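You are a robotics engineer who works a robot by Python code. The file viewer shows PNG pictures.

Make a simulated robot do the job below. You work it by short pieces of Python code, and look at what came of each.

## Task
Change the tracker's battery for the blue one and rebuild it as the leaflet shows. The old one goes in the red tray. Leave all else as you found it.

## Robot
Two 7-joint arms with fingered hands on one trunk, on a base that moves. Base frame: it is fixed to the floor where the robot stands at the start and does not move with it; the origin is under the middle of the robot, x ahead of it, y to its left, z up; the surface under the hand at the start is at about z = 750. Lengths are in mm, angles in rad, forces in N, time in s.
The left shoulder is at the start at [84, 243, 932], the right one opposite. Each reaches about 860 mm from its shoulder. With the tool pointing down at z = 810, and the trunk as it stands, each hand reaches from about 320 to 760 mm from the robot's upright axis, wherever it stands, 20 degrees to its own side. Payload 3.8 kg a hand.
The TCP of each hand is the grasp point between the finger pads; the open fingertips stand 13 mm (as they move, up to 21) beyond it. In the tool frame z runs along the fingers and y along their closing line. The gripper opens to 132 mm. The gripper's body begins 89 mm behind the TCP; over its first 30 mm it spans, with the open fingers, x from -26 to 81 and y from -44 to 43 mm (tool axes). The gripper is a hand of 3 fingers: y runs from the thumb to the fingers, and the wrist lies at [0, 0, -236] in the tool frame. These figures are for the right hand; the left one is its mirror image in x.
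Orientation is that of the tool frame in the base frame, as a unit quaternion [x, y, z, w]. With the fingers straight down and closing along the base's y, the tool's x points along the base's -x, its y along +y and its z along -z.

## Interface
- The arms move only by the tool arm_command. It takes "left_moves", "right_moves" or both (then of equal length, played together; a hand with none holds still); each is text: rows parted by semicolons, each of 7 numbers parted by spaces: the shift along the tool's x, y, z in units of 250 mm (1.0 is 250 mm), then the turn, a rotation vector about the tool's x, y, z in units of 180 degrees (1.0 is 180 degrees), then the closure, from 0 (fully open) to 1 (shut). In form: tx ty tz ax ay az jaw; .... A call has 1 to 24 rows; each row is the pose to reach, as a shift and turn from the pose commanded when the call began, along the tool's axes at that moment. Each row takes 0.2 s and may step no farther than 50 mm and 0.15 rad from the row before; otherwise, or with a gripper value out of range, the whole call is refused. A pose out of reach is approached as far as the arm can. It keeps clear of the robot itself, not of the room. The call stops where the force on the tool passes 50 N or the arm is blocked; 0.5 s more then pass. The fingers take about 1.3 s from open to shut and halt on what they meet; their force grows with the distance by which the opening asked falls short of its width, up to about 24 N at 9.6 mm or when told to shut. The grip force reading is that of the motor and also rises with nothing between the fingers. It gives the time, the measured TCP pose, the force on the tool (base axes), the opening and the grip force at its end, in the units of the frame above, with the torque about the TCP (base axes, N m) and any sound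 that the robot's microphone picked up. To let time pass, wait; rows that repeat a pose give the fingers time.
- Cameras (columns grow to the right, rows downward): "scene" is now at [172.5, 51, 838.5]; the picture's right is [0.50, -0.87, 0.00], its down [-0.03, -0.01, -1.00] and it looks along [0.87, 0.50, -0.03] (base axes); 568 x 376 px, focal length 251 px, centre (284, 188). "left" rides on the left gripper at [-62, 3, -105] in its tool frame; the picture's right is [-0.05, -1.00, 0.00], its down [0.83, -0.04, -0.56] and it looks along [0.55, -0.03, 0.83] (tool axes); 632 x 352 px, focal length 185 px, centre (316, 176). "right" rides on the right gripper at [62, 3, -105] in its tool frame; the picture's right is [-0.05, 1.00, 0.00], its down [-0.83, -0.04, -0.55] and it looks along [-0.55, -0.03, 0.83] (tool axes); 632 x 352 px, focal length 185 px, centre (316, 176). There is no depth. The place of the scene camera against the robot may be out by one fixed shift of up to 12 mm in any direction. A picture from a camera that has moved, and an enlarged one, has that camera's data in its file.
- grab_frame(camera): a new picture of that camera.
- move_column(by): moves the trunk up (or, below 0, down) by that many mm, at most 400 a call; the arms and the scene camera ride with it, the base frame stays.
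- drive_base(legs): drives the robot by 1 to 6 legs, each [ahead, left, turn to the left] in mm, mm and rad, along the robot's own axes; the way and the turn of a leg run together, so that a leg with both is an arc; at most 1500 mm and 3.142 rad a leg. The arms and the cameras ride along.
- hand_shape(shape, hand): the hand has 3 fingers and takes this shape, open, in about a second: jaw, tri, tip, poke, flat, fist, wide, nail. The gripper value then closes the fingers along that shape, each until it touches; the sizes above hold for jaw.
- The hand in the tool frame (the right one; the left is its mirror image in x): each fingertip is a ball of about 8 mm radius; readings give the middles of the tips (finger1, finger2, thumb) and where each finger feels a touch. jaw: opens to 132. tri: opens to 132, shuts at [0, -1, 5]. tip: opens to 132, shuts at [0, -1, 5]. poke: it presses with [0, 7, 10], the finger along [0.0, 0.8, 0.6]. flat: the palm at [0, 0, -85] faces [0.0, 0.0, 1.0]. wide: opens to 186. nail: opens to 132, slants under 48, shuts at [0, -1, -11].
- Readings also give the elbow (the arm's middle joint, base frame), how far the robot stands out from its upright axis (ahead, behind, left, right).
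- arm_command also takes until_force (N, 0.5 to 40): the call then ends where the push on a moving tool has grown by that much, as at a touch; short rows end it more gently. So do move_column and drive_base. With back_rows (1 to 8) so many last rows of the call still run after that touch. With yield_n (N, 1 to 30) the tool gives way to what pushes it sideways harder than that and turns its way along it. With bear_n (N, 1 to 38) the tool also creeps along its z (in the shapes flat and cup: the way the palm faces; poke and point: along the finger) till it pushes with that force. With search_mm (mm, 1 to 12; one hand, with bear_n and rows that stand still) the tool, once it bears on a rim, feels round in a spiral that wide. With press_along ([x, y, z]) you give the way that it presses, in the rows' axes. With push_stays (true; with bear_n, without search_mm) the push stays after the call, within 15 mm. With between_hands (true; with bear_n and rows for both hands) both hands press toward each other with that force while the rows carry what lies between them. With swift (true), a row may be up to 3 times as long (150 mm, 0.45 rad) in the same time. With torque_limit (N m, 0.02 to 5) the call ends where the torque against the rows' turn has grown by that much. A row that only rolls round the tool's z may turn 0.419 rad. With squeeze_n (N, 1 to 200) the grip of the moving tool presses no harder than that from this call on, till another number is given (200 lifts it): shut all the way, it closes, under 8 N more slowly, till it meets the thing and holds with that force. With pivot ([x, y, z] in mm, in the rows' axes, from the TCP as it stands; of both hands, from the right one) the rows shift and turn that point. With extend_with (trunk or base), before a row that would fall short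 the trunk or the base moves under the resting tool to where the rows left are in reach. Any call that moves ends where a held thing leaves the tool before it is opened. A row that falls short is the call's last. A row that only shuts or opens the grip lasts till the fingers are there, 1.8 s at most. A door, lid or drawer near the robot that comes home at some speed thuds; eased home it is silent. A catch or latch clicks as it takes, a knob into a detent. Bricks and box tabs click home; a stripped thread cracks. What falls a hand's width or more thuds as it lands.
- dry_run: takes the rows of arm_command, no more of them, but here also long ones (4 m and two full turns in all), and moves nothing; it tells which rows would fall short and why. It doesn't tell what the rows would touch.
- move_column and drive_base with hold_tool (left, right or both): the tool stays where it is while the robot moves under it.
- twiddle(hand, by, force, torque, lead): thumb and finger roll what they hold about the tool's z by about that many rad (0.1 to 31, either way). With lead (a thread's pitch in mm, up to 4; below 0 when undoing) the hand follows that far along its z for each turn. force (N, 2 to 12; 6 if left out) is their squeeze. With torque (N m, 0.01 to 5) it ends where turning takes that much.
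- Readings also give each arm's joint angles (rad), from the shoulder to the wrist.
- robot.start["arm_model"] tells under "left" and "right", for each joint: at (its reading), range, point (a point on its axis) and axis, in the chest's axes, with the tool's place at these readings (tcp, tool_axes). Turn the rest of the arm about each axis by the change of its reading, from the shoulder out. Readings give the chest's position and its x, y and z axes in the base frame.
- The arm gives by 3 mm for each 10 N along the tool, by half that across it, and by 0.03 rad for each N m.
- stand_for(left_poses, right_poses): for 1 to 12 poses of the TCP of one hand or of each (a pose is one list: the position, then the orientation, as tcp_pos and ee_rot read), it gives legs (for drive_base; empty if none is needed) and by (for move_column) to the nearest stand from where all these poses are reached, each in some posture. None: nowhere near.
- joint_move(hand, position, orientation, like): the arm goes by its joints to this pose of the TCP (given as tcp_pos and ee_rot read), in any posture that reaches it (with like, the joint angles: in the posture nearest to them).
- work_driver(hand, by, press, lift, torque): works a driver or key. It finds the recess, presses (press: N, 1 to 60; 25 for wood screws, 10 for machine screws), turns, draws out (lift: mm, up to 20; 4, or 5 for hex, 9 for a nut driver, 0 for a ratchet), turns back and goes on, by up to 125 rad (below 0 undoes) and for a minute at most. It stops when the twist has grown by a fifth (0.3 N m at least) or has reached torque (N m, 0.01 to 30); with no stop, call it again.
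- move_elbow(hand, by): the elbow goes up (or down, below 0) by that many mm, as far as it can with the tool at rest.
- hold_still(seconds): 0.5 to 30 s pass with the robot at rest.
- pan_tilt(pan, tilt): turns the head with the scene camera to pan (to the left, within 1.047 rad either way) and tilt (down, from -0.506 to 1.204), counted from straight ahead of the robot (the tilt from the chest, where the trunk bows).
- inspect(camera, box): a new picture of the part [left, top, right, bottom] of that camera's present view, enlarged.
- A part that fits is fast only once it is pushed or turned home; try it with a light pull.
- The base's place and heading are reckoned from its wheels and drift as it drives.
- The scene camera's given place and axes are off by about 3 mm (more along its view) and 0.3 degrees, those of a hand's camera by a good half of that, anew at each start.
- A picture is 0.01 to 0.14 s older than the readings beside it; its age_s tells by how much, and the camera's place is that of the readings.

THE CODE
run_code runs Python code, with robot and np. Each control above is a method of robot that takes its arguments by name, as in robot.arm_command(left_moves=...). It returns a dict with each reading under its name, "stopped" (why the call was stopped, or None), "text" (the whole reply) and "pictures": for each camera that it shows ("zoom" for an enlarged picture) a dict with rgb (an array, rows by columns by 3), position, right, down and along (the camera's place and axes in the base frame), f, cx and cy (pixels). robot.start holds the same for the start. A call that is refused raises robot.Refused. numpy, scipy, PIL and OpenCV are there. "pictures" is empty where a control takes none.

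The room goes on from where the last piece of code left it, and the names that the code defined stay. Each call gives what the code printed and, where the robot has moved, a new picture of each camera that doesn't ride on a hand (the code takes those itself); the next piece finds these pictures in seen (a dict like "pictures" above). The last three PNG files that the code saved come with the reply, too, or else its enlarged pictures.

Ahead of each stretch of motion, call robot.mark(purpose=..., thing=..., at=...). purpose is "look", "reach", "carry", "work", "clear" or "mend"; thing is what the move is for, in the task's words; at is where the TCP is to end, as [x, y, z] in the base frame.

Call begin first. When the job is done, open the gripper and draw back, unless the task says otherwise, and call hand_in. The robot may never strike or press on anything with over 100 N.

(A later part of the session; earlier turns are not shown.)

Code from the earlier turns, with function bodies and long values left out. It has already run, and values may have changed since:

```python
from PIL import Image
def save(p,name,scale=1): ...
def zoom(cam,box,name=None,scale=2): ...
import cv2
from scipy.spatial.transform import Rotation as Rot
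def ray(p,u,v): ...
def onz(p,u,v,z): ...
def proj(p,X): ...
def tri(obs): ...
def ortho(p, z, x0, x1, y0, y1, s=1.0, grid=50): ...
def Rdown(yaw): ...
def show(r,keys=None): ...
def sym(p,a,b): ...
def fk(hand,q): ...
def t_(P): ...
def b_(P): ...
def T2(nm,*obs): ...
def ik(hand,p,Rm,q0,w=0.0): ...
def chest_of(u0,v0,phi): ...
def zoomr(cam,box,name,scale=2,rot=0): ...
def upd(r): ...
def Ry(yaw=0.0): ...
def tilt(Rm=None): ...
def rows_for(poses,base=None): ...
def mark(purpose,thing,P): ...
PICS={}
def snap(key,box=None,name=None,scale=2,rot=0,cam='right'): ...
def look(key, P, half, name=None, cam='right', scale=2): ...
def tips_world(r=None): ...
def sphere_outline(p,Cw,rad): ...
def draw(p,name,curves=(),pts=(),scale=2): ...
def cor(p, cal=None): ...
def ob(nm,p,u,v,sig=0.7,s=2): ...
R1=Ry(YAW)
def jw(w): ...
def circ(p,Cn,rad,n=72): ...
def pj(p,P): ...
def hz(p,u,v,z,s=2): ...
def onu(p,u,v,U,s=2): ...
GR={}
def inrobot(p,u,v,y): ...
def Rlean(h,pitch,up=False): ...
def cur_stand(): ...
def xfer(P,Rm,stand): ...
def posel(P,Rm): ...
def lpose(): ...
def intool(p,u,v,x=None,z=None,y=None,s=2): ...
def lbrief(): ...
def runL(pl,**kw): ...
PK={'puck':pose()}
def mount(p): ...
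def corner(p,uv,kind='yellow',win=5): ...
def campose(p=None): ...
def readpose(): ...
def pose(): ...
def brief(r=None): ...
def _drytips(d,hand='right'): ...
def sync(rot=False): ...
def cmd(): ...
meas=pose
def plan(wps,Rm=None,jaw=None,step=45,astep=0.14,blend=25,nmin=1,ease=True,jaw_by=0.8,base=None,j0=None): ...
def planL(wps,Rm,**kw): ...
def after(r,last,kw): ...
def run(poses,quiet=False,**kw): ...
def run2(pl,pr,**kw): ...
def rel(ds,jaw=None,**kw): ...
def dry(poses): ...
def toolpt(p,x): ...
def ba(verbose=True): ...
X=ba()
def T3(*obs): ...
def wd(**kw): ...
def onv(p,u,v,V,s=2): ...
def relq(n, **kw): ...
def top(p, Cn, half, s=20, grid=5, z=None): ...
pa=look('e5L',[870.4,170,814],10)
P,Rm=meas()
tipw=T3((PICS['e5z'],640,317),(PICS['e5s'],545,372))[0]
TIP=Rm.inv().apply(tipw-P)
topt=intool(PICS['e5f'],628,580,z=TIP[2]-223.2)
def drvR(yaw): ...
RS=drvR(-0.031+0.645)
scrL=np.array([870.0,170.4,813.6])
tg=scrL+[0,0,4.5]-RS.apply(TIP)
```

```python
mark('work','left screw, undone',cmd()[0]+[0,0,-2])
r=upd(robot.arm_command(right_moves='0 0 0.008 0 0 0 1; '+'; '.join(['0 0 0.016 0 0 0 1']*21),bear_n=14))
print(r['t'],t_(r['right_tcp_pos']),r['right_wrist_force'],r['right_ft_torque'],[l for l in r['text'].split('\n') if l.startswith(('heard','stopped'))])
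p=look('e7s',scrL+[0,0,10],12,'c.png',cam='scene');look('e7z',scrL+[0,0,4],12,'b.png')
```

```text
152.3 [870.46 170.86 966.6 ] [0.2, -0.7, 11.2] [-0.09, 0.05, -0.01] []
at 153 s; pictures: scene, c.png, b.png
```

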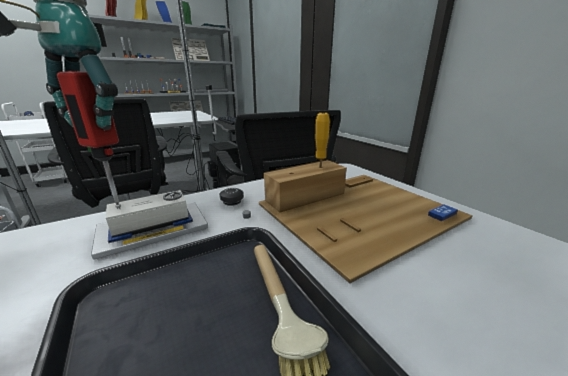

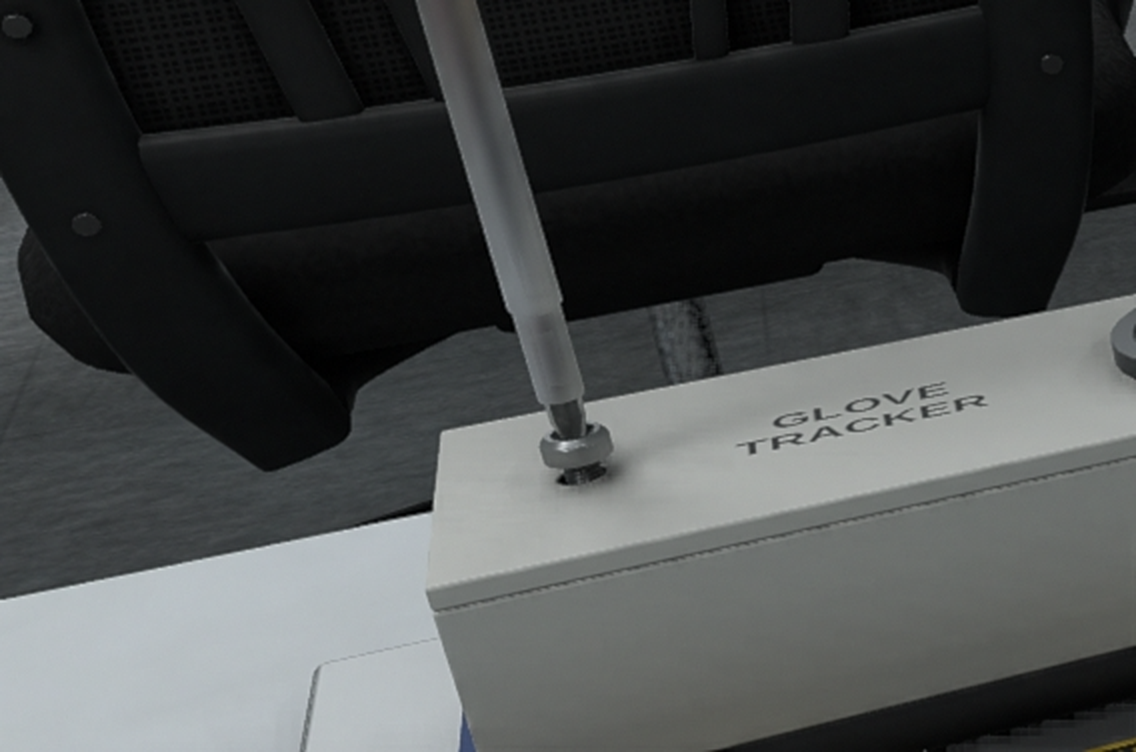

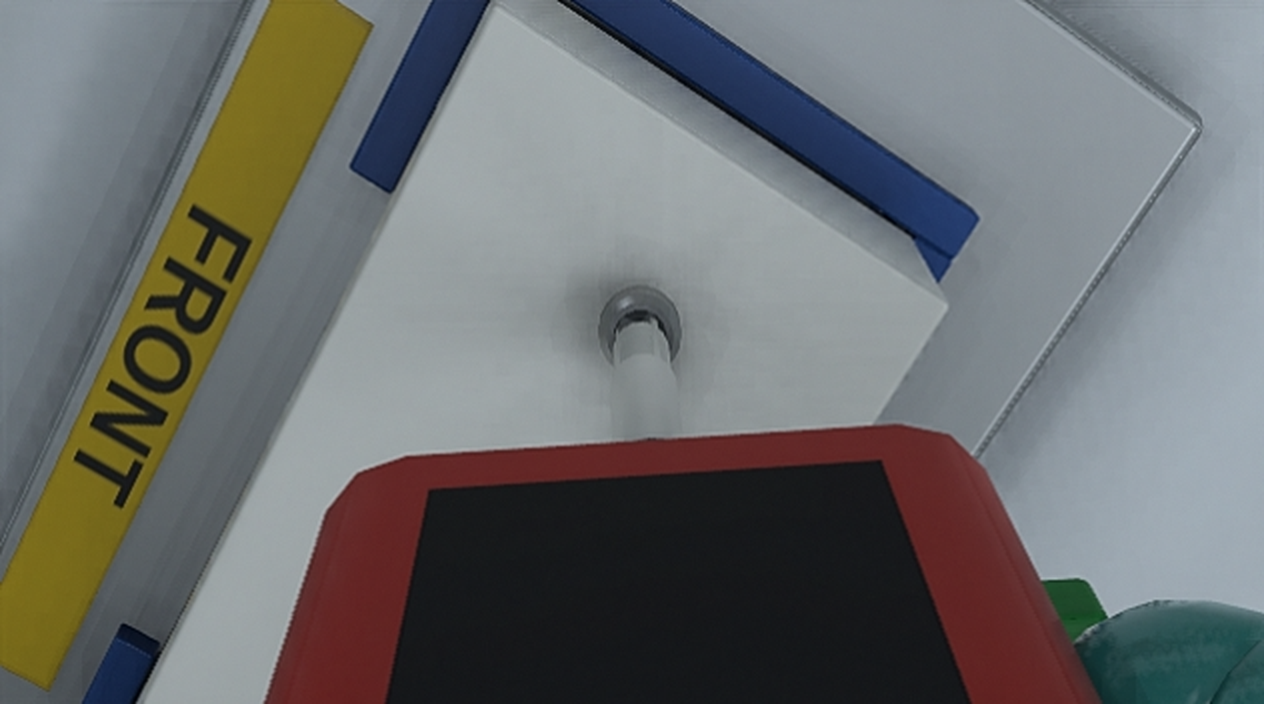

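```python
mark('clear','left screw',[870.4,170.5,976])
r=upd(robot.arm_command(right_moves='; '.join('0 0 %.4f 0 0 0 1'%(-d/250) for d in (3.5,6.5,8.5,10,11.5,13,14.5))));sync(True);brief();print(cmd()[0],tilt(cmd()[1])*1000)
p=look('e8s',scrL+[0,0,10],12,'c.png',cam='scene')
```

```text
t 154.7 P [870.71 170.02 973.77] (read [870.54 170.51 974.5 ] ) rot [  7.  -9. 612.] F [ 0.   0.1 -3.4] T [0.03 0.02 0.  ] w 37.8 gf 24.2
    right_fingertips: [[12.3, 25.6, 4.9], [-11.8, 27.3, 4.5], [-0.5, -26.4, 3.0]]
    right_touch: [[11.3, 20.8, 5.0], [-11.5, 21.0, 5.2], [-0.9, -20.9, 3.3]]
    right_joint angles: [1.829, 0.764, -1.227, 0.85, 1.588, -1.656, 0.244]
[870.45 169.87 973.72] [  4.41  -9.83 614.08]
at 155 s; pictures: scene, c.png
```

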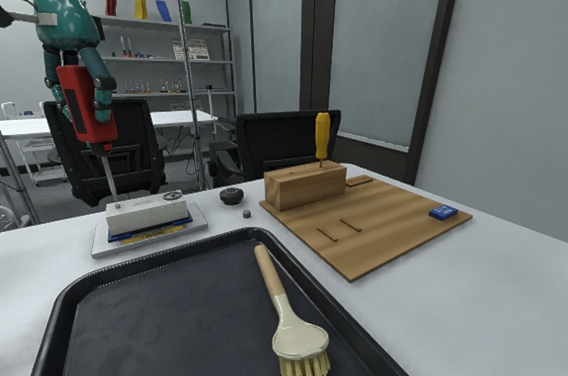

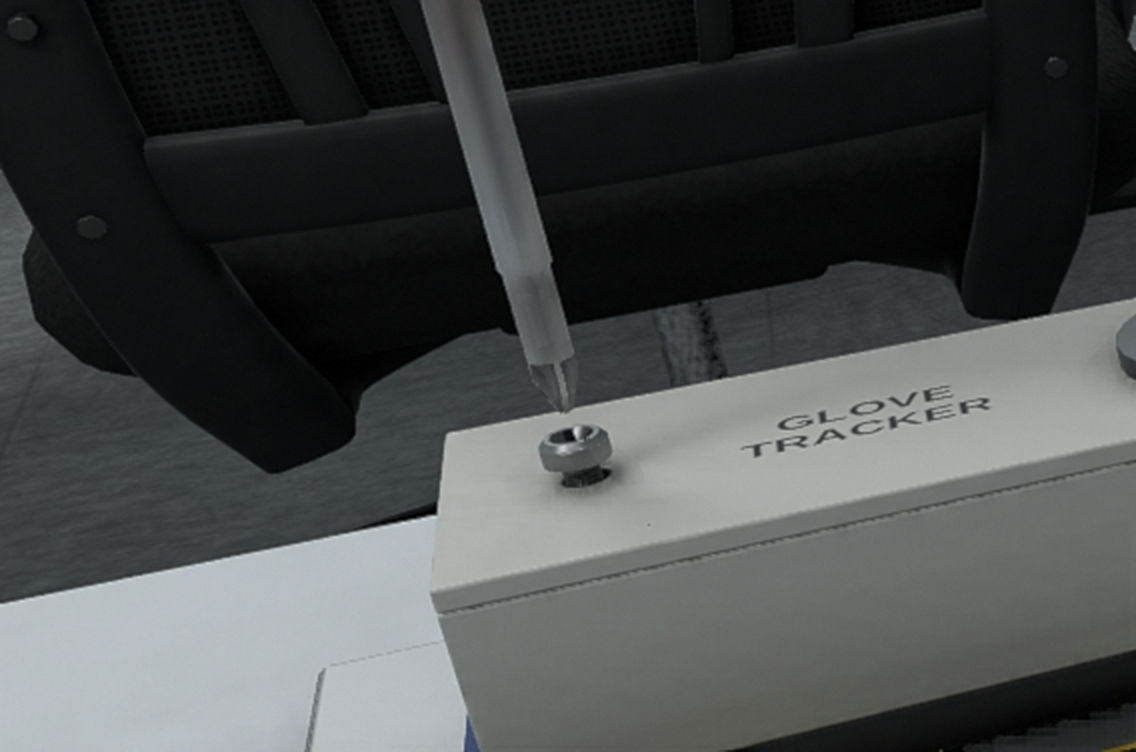

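```python
RB=drvR(0.018);hole=X['redhole'].copy()
tg=hole+[0,0,8]-RB.apply(TIP)
mark('carry','electric driver, back to its block',tg-[0,0,74])
run(plan([cmd()[0]+[0,-4,32],tg+[0,0,16],tg],RB,1.0,blend=18,step=42))
look('e9z',hole+[0,0,4],12,'b.png');p=look('e9s',hole+[0,0,10],12,'c.png',cam='scene')
```

```text
t 157.6 P [ 826.77 -173.7   993.34] (read [ 827.01 -173.81  994.  ] ) rot [ 4. -8. 18.] F [-0.2 -0.2 -3.2] T [ 0.01  0.02 -0.03] w 37.8 gf 24.0
    right_fingertips: [[12.3, 25.6, 4.9], [-12.3, 25.1, 4.6], [-0.5, -26.4, 3.0]]
    right_touch: [[10.8, 21.7, 5.2], [-12.3, 20.1, 4.4], [-0.7, -20.7, 3.2]]
    right_joint angles: [1.524, 1.651, -1.15, 1.41, 1.768, -1.597, 0.501]
    cmd [ 826.83 -171.68  992.39] meas-cmd [-0.06 -2.02  0.95]
at 158 s; pictures: scene, b.png, c.png
```

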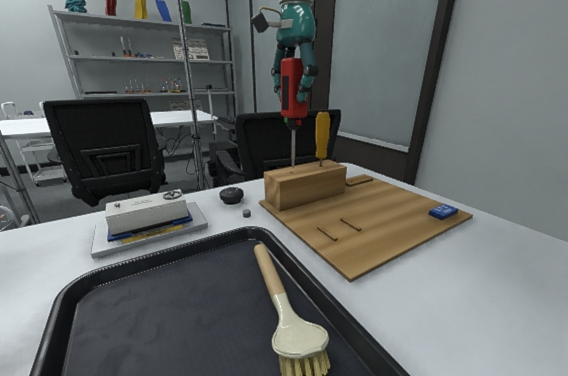

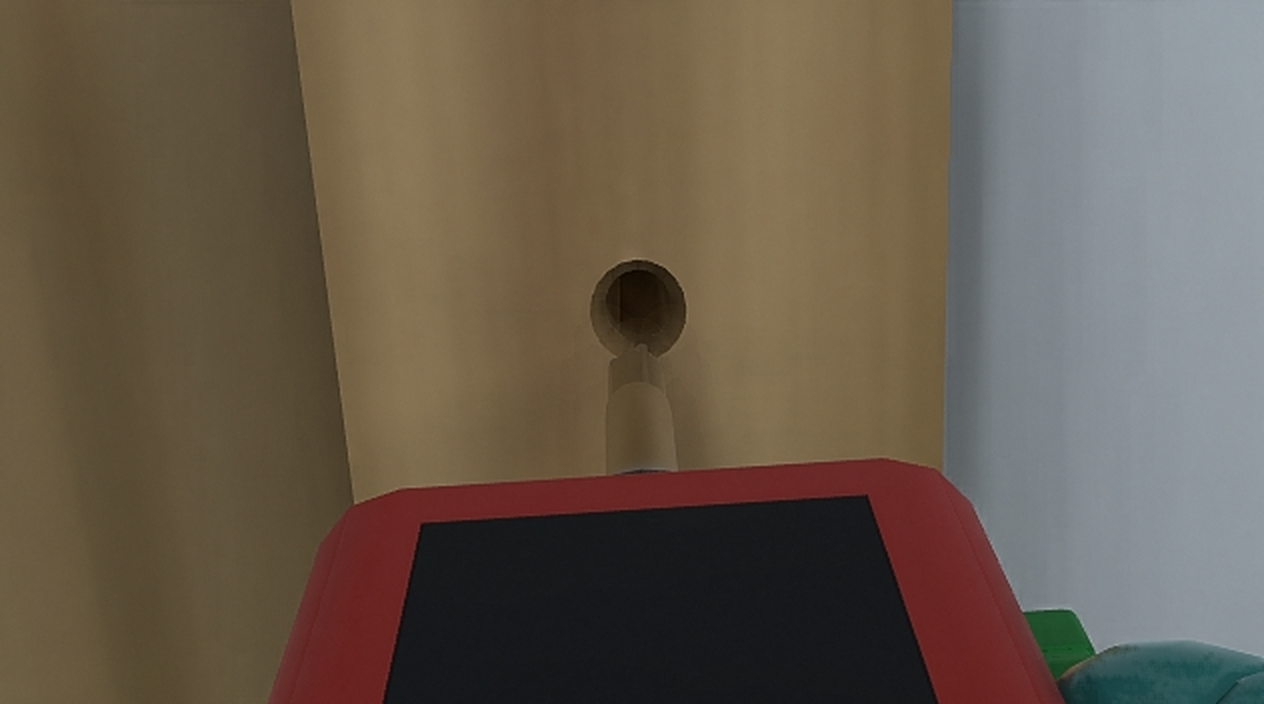

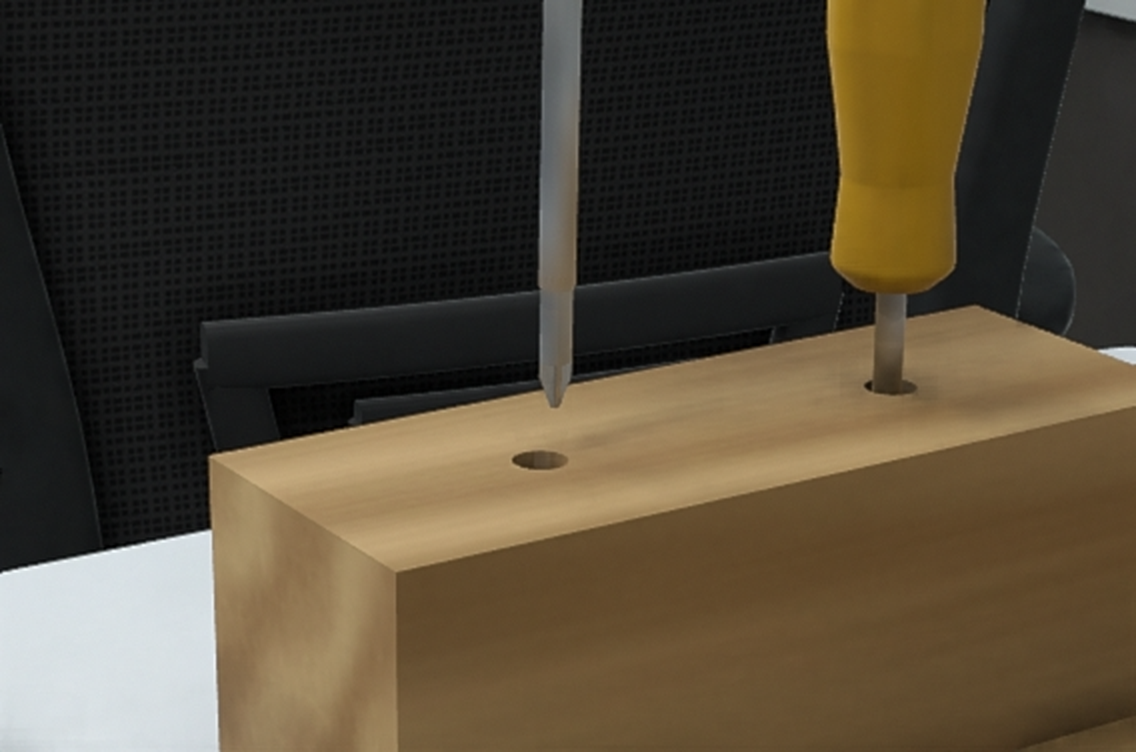

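```python
rel([[0.2,2.0,-3],[0.2,2.0,-12],[0.2,1.6,-30],[0.2,1.2,-50],[0.2,1.0,-66],[0.2,1.0,-72],[0.2,1.0,-77]],until_force=4)
p=snap('e10s',[235,90,365,176],'c.png',cam='scene')
```

```text
t 161.5 P [ 826.81 -171.36  917.67] (read [ 827.3  -171.36  917.6 ] ) rot [  2. -10.  19.] F [-0.3 -0.2 -2. ] T [-0.02 -0.07  0.05] w 37.8 gf 24.2
    right_fingertips: [[12.3, 25.6, 4.9], [-12.3, 25.1, 4.6], [-0.5, -26.4, 3.0]]
    right_touch: [[10.9, 21.3, 4.7], [-11.8, 21.1, 5.9], [-0.4, -20.8, 3.0]]
    right_joint angles: [1.403, 1.618, -1.218, 1.442, 1.754, -1.408, 0.515]
    stopped in row 7 (right hand): the force on the tool changed by as much as was asked; the commanded pose now lies on the row's line, as far along as the tool got
    cmd [ 827.56 -170.72  918.56] meas-cmd [-0.75 -0.64 -0.89]
at 162 s; pictures: scene, c.png
```

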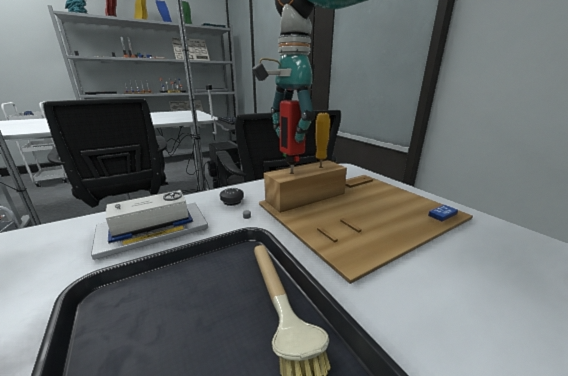

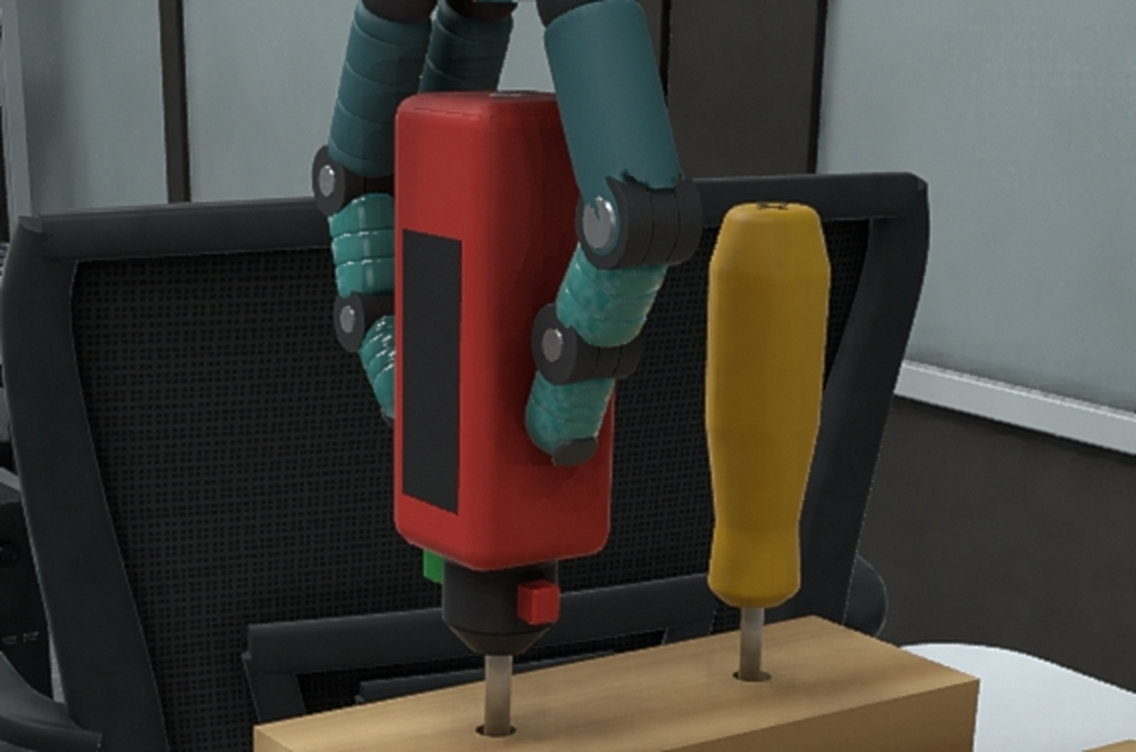

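```python
mark('clear','electric driver',[830,-120,920])
rel([[0,0,0.5]],jaw=jw(78),quiet=True)
mark('reach','cover',[871,124,802])
run(plan([[828,-115,920],[871,124,880],[871,124,842]],R1,jw(78),blend=50))
snap('k0a',[240,20,400,110],'a.png');snap('k0b',[240,105,400,195],'b.png');snap('k0s',[88,180,212,262],'c.png',cam='scene')
```

```text
t 165.4 P [872.21 123.9  841.97] (read [872.8  124.12 842.  ] ) rot [ 2. -3. 18.] F [ 0.  -0.5 -0.7] T [-0.02  0.02 -0.01] w 76.6 gf 0.0
    right_fingertips: [[12.5, 47.3, 4.7], [-12.4, 46.5, 4.7], [0.7, -48.1, 4.1]]
    right_joint angles: [1.602, 0.822, -1.286, 0.949, 1.555, -1.431, 0.822]
    cmd [871. 124. 842.] meas-cmd [ 1.21 -0.1  -0.03]
at 165 s; pictures: scene, a.png, b.png, c.png
```

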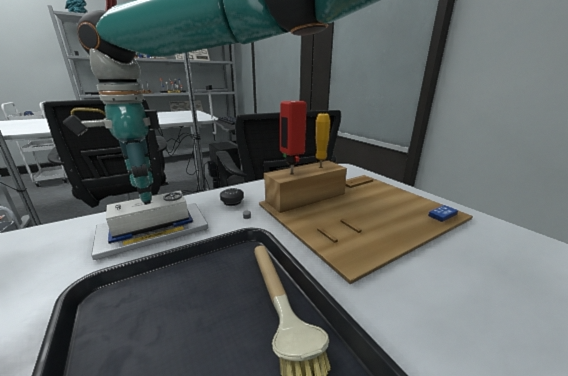

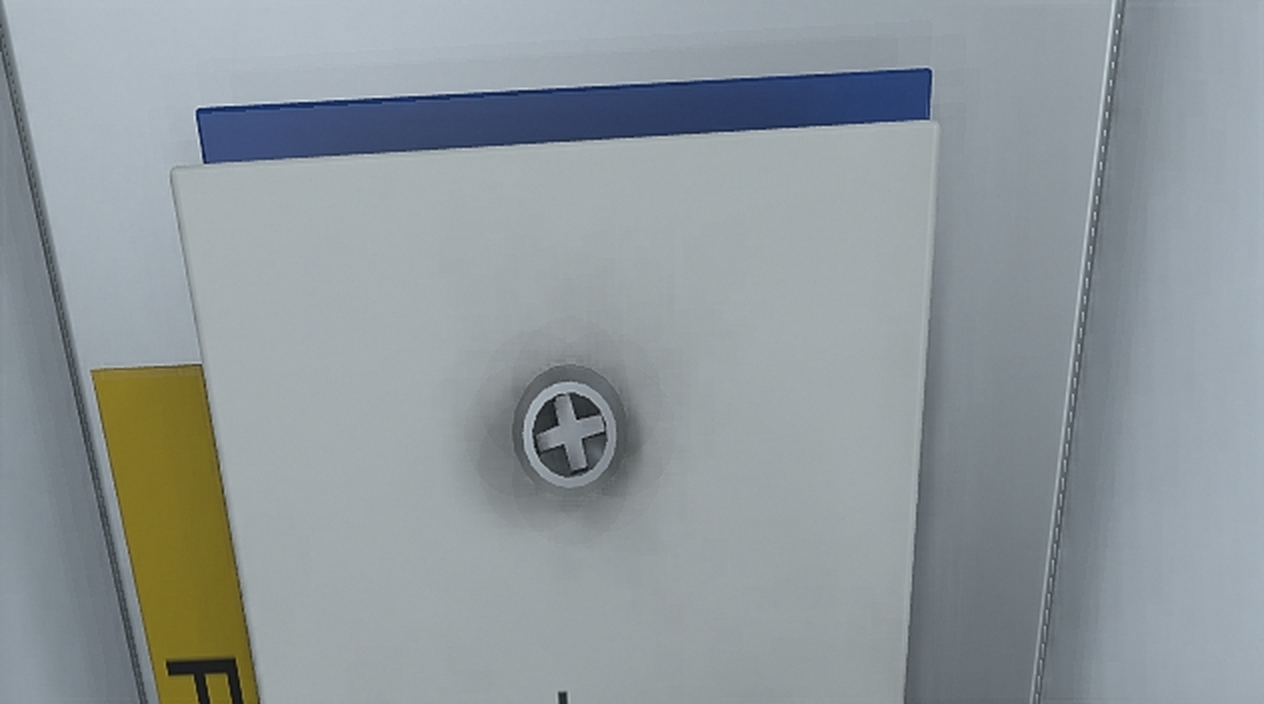

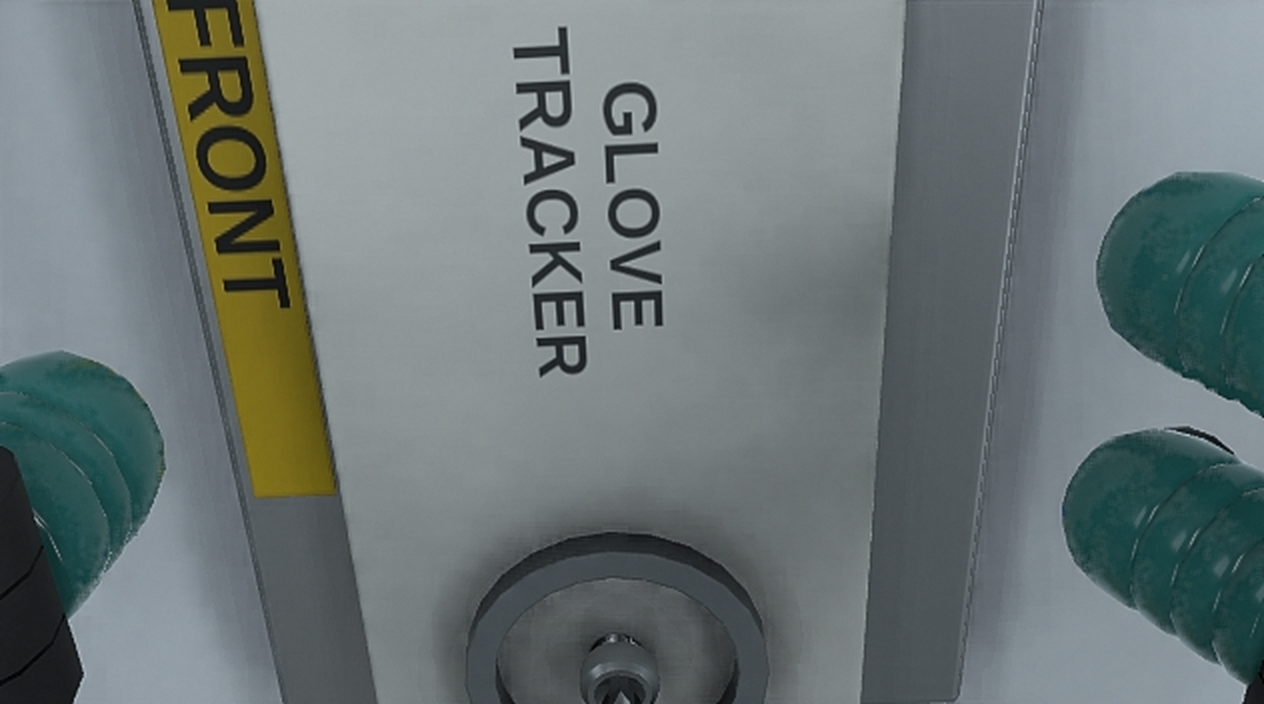

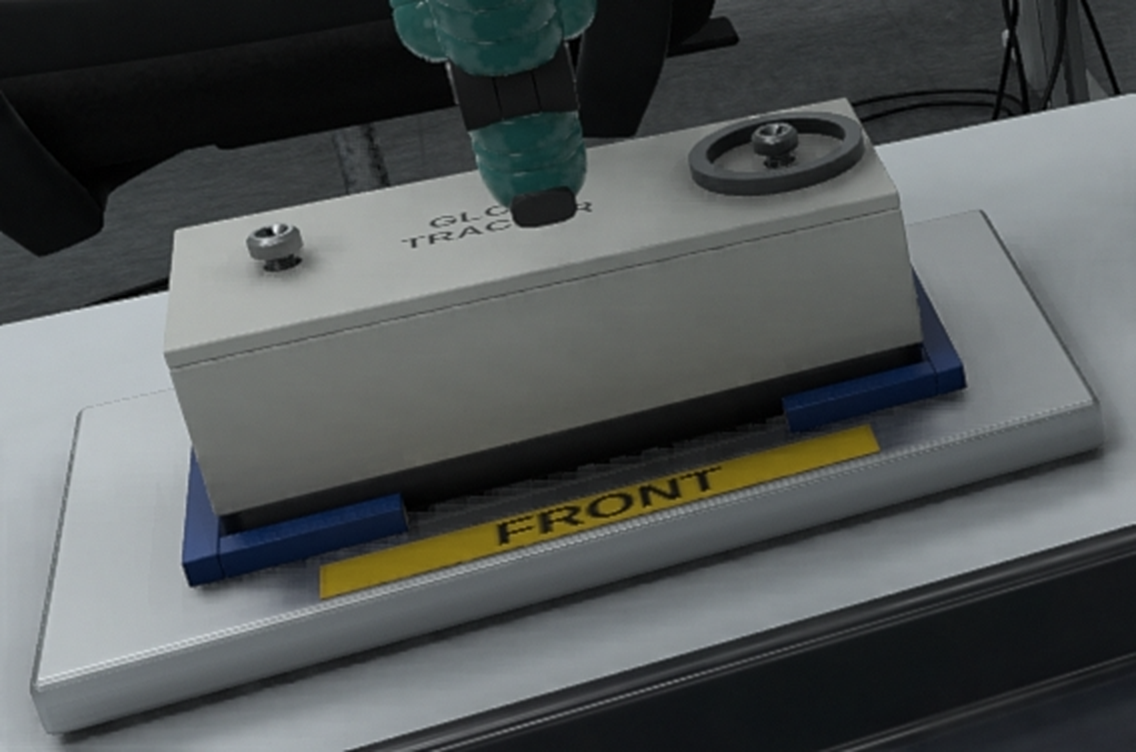

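```python
a,b=PICS['k0a'],PICS['k0b']
FL,BL=hz(a,171,168,809.7),hz(a,939,121,809.7);F2,B2=hz(b,374,700,809.7),hz(b,862,700,809.7)
print(FL,BL,F2,B2,'yaw',(F2[0]-FL[0])/(FL[1]-F2[1]),(B2[0]-BL[0])/(BL[1]-B2[1]))
print('jig',hz(a,196,109,769.6),hz(a,931,69,769.6),hz(a,92,370,764),hz(b,255,497,764),campose(a)[0]-meas()[0])
ycov=((F2[0]-FL[0])/(FL[1]-F2[1])+(B2[0]-BL[0])/(BL[1]-B2[1]))/2
uc=(FL[0]+BL[0])/2+ycov*65
RK=Ry(ycov)
pl=plan([[uc+0.3,124,801]],RK,jw(72),step=16);pl+=[(pl[-1][0],RK,1.0)]
run(pl,squeeze_n=10)
GR['cover']=meas();GR['cover_cmd']=cmd()
snap('k1a',[220,40,420,152],'a.png');snap('k1b',[220,140,420,252],'b.png');snap('k1s',[88,180,212,262],'c.png',cam='scene')
```

```text
[839.88 189.1  809.7 ] [898.19 190.14 809.7 ] [841.3  70.9 809.7] [900.82  68.77 809.7 ] yaw 0.012005433730804507 0.02165581848647955
jig [833.85 195.28 769.6 ] [904.77 196.12 769.6 ] [817.14 173.6  764.  ] [818.17  72.51 764.  ] [-0.59 -0.22 -0.03]
t 168.0 P [870.05 124.99 800.07] (read [870.29 124.85 799.8 ] ) rot [ 2. -4. 17.] F [0.4 0.  0. ] T [0.03 0.01 0.02] w 53.0 gf 9.9
    right_fingertips: [[12.6, 34.9, 5.3], [-11.8, 35.4, 4.6], [-0.3, -34.7, 3.8]]
    right_touch: [[12.5, 29.0, 5.3], [-12.0, 28.7, 4.8], [0.0, -29.9, 4.0]]
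    right_joint angles: [1.543, 0.777, -1.286, 0.906, 1.525, -1.368, 0.808]
    cmd [870.43 124.   801.  ] meas-cmd [-0.38  0.99 -0.93]
at 168 s; pictures: scene, a.png, b.png, c.png
```

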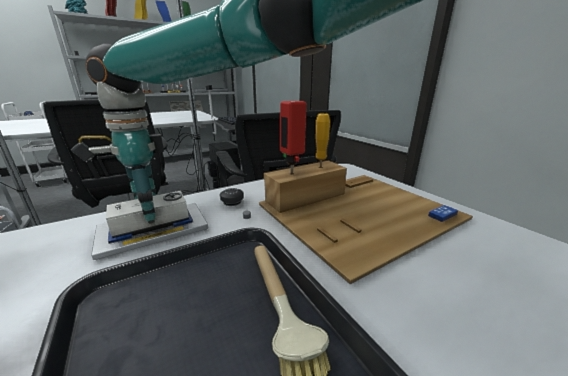

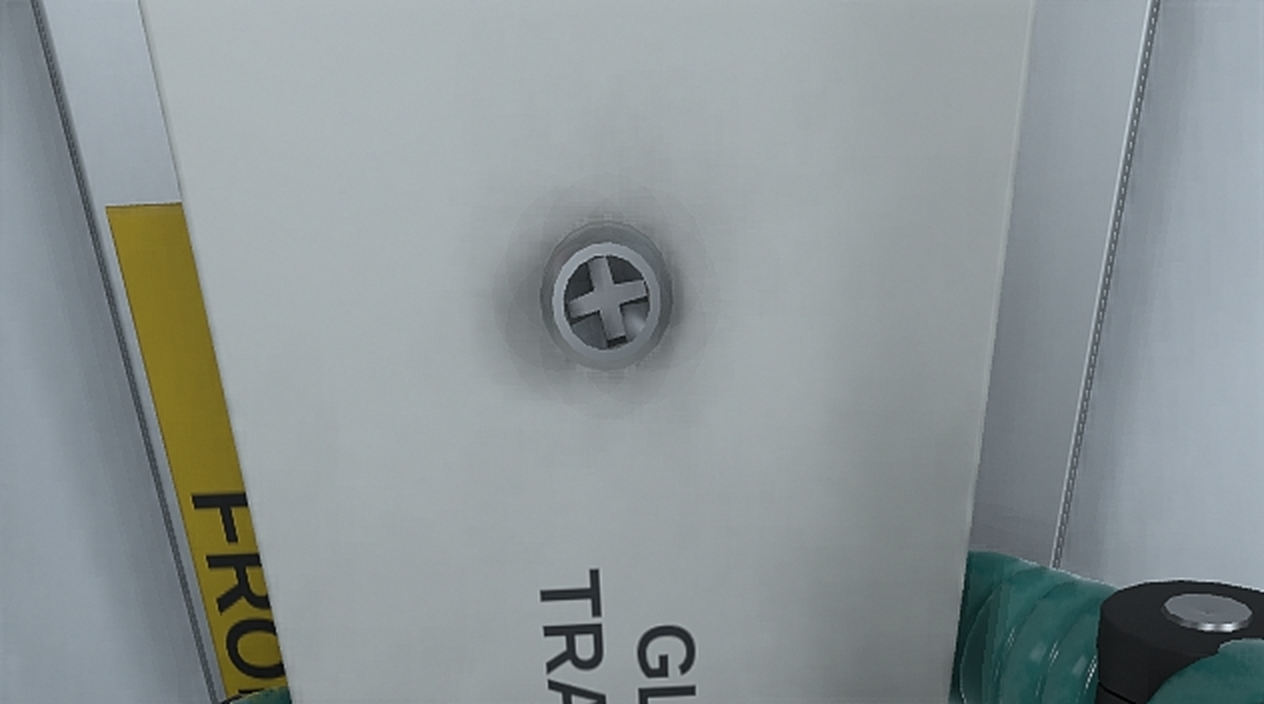

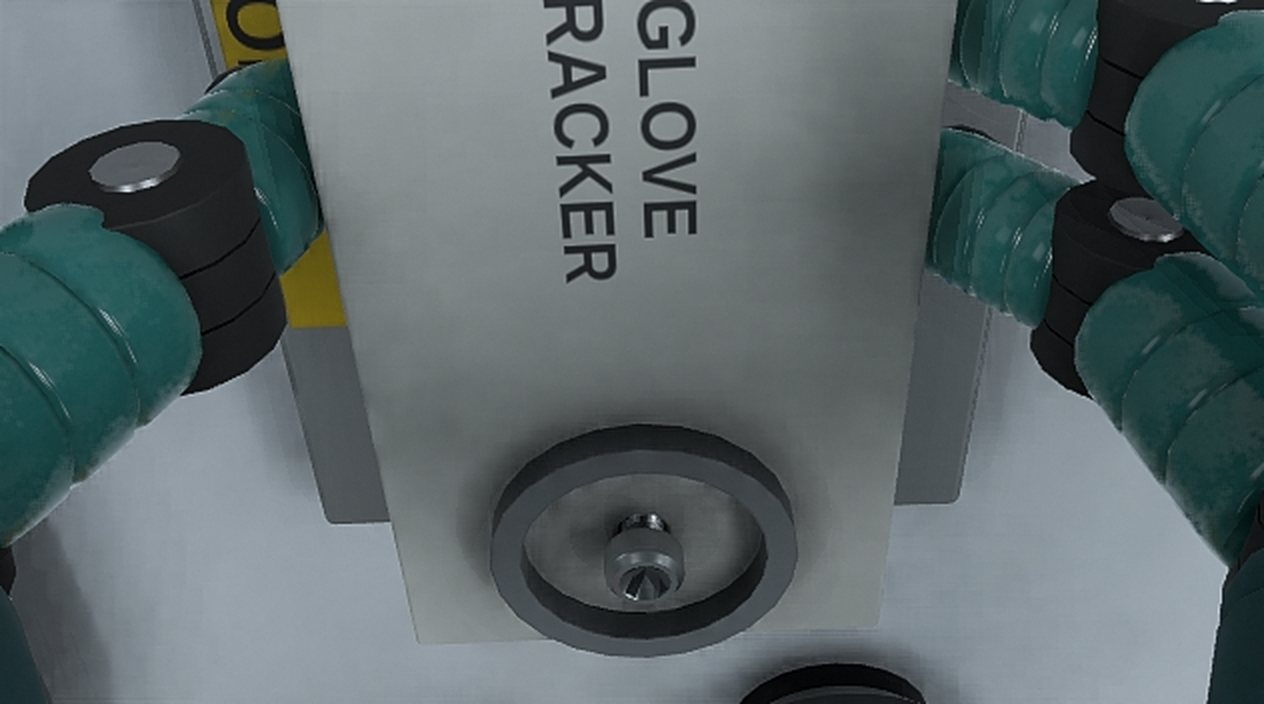

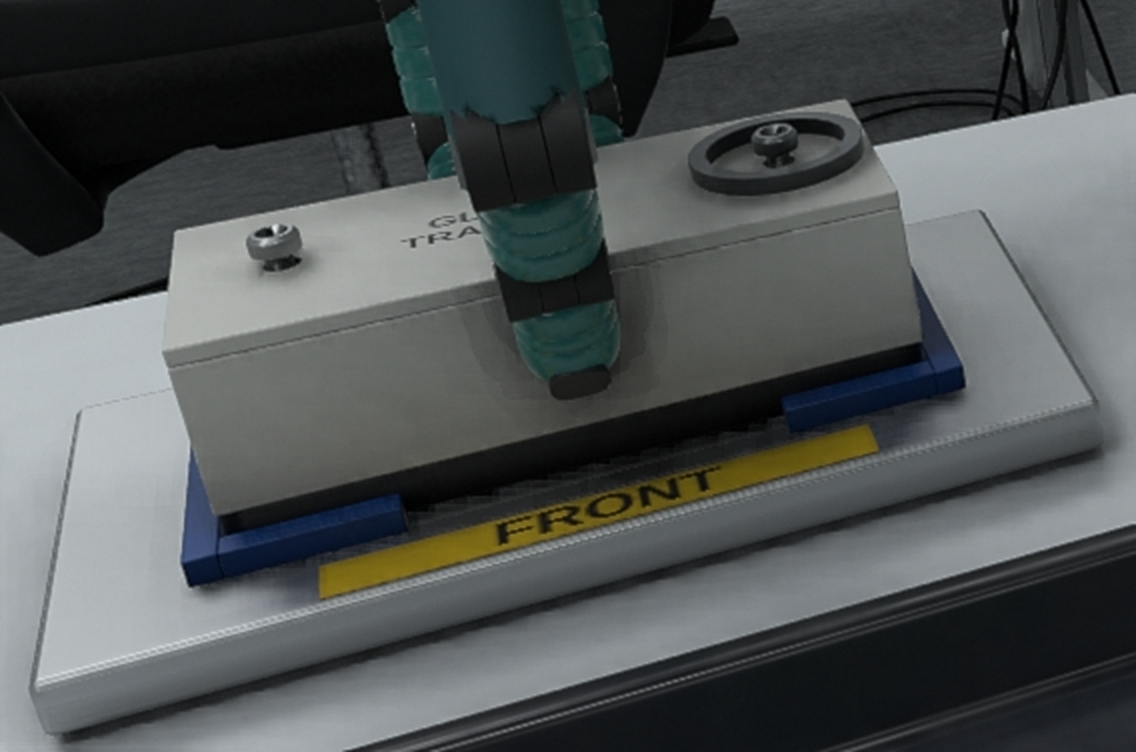

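```python
mark('carry','cover',[700,-290,790])
rel([[0,0,2],[0,0,4.5],[0,0,7]])
snap('k2s',[88,180,212,262],'c.png',cam='scene')
```

```text
t 169.0 P [869.1  123.74 807.34] (read [869.52 123.65 808.2 ] ) rot [ 1. -3. 17.] F [ 0.3 -0.7 -0.2] T [ 0.02 -0.02  0.01] w 53.0 gf 10.0
    right_fingertips: [[12.6, 34.9, 5.3], [-12.2, 33.6, 5.1], [0.0, -36.1, 4.3]]
    right_touch: [[11.5, 28.6, 5.8], [-12.7, 29.3, 5.4], [0.1, -28.6, 4.1]]
    right_joint angles: [1.548, 0.791, -1.283, 0.925, 1.525, -1.381, 0.815]
    cmd [870.43 124.   808.  ] meas-cmd [-1.33 -0.26 -0.66]
at 169 s; pictures: scene, c.png
```

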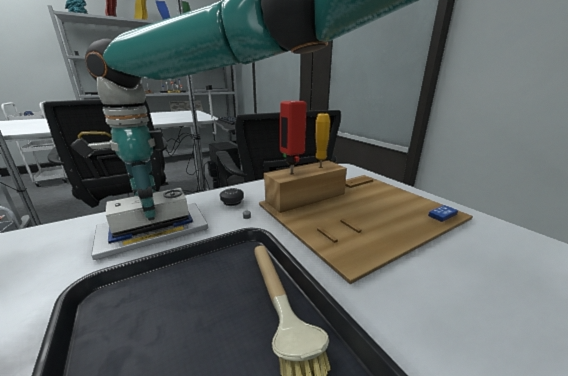

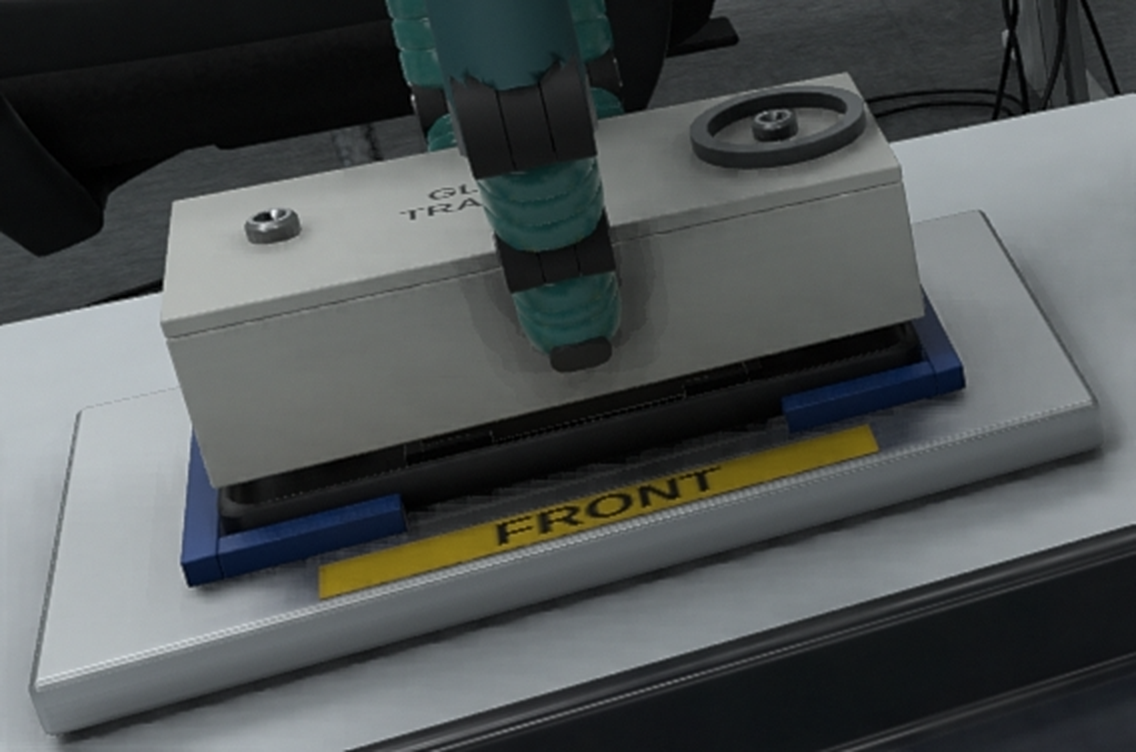

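```python
run(plan([[870.4,124,862],[735,-60,862],[700,-305,835],[700,-305,791]],R1,1.0,blend=22,step=44))
rel([[0,0,-4],[0,0,-7],[0,0,-10],[0,0,-13]],until_force=3)
PK['cover']=meas();PK['cover_cmd']=cmd()
snap('k3s',[88,180,212,262],'c.png',cam='scene')
```

```text
t 172.4 P [ 701.2  -306.18  790.61] (read [ 700.54 -305.53  789.7 ] ) rot [-2.  1. 18.] F [ 0.3  0.3 -0.9] T [0.04 0.02 0.  ] w 53.1 gf 10.3
    right_fingertips: [[11.4, 33.7, 4.5], [-12.2, 33.6, 5.1], [0.0, -36.1, 4.3]]
    right_touch: [[11.7, 29.2, 4.8], [-12.3, 29.2, 4.8], [0.2, -29.1, 3.7]]
    right_joint angles: [0.977, 1.909, -1.419, 1.691, 1.89, -0.826, 0.293]
    cmd [ 700. -305.  791.] meas-cmd [ 1.2  -1.18 -0.39]
t 173.6 P [ 700.86 -306.28  785.08] (read [ 701.03 -305.93  784.6 ] ) rot [-3.  1. 19.] F [ 0.2 -0.2  1.1] T [-0.03  0.    0.03] w 53.1 gf 9.9
    right_fingertips: [[11.4, 33.7, 4.5], [-12.2, 33.6, 5.1], [0.0, -36.1, 4.3]]
    right_touch: [[11.8, 29.1, 6.3], [-12.2, 28.9, 4.9], [-0.5, -28.7, 4.3]]
    right_joint angles: [0.969, 1.901, -1.421, 1.688, 1.885, -0.813, 0.295]
    stopped in row 4 (right hand): the force on the tool changed by as much as was asked; the commanded pose now lies on the row's line, as far along as the tool got
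    cmd [ 699.65 -305.02  785.85] meas-cmd [ 1.2  -1.26 -0.77]
at 174 s; pictures: scene, c.png
```

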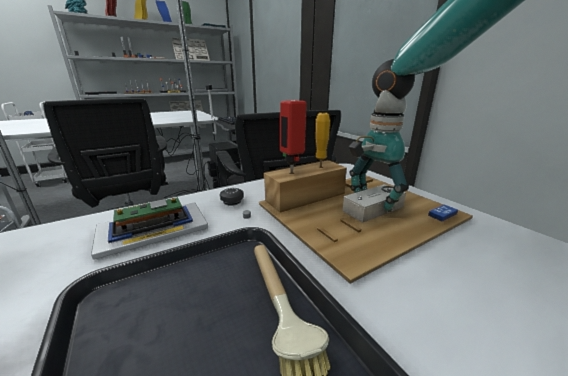

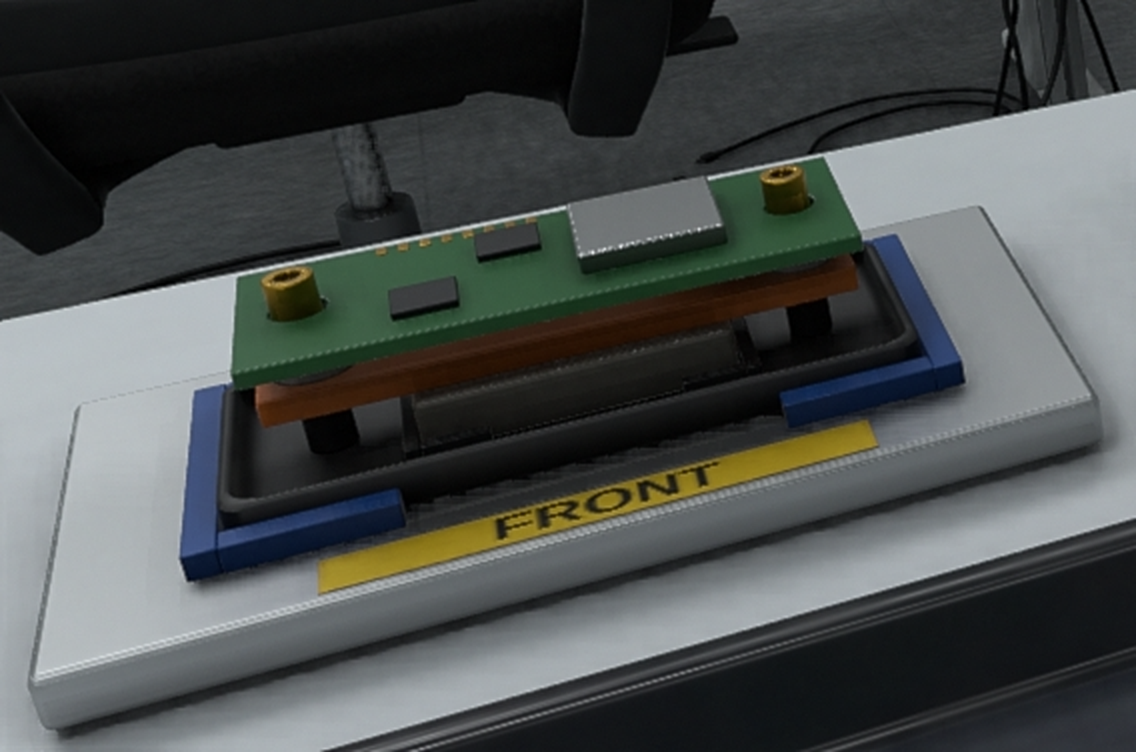

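```python
mark('clear','cover',[700,-305,840])
rel([[0,0,0]],jaw=jw(76),quiet=True)
mark('reach','green circuit board',[871,124,800])
run(plan([[700,-305,850],[740,-40,880],[871,124,875],[871,124,850]],R1,jw(66),blend=40))
snap('p0a',[240,25,400,115],'a.png');snap('p0b',[240,105,400,195],'b.png');snap('p0s',[95,185,200,255],'c.png',cam='scene')
```

```text
t 178.3 P [872.3  124.06 847.81] (read [872.14 123.51 847.8 ] ) rot [-2.  1. 17.] F [-1.2  0.6  0.6] T [-0.04 -0.02  0.04] w 66.9 gf 0.0
    right_fingertips: [[11.7, 41.3, 4.6], [-12.5, 40.8, 5.1], [-0.2, -41.7, 4.3]]
    right_joint angles: [1.58, 0.817, -1.196, 0.955, 1.494, -1.485, 0.824]
    cmd [871. 124. 850.] meas-cmd [ 1.3   0.06 -2.19]
at 178 s; pictures: scene, a.png, b.png, c.png
```

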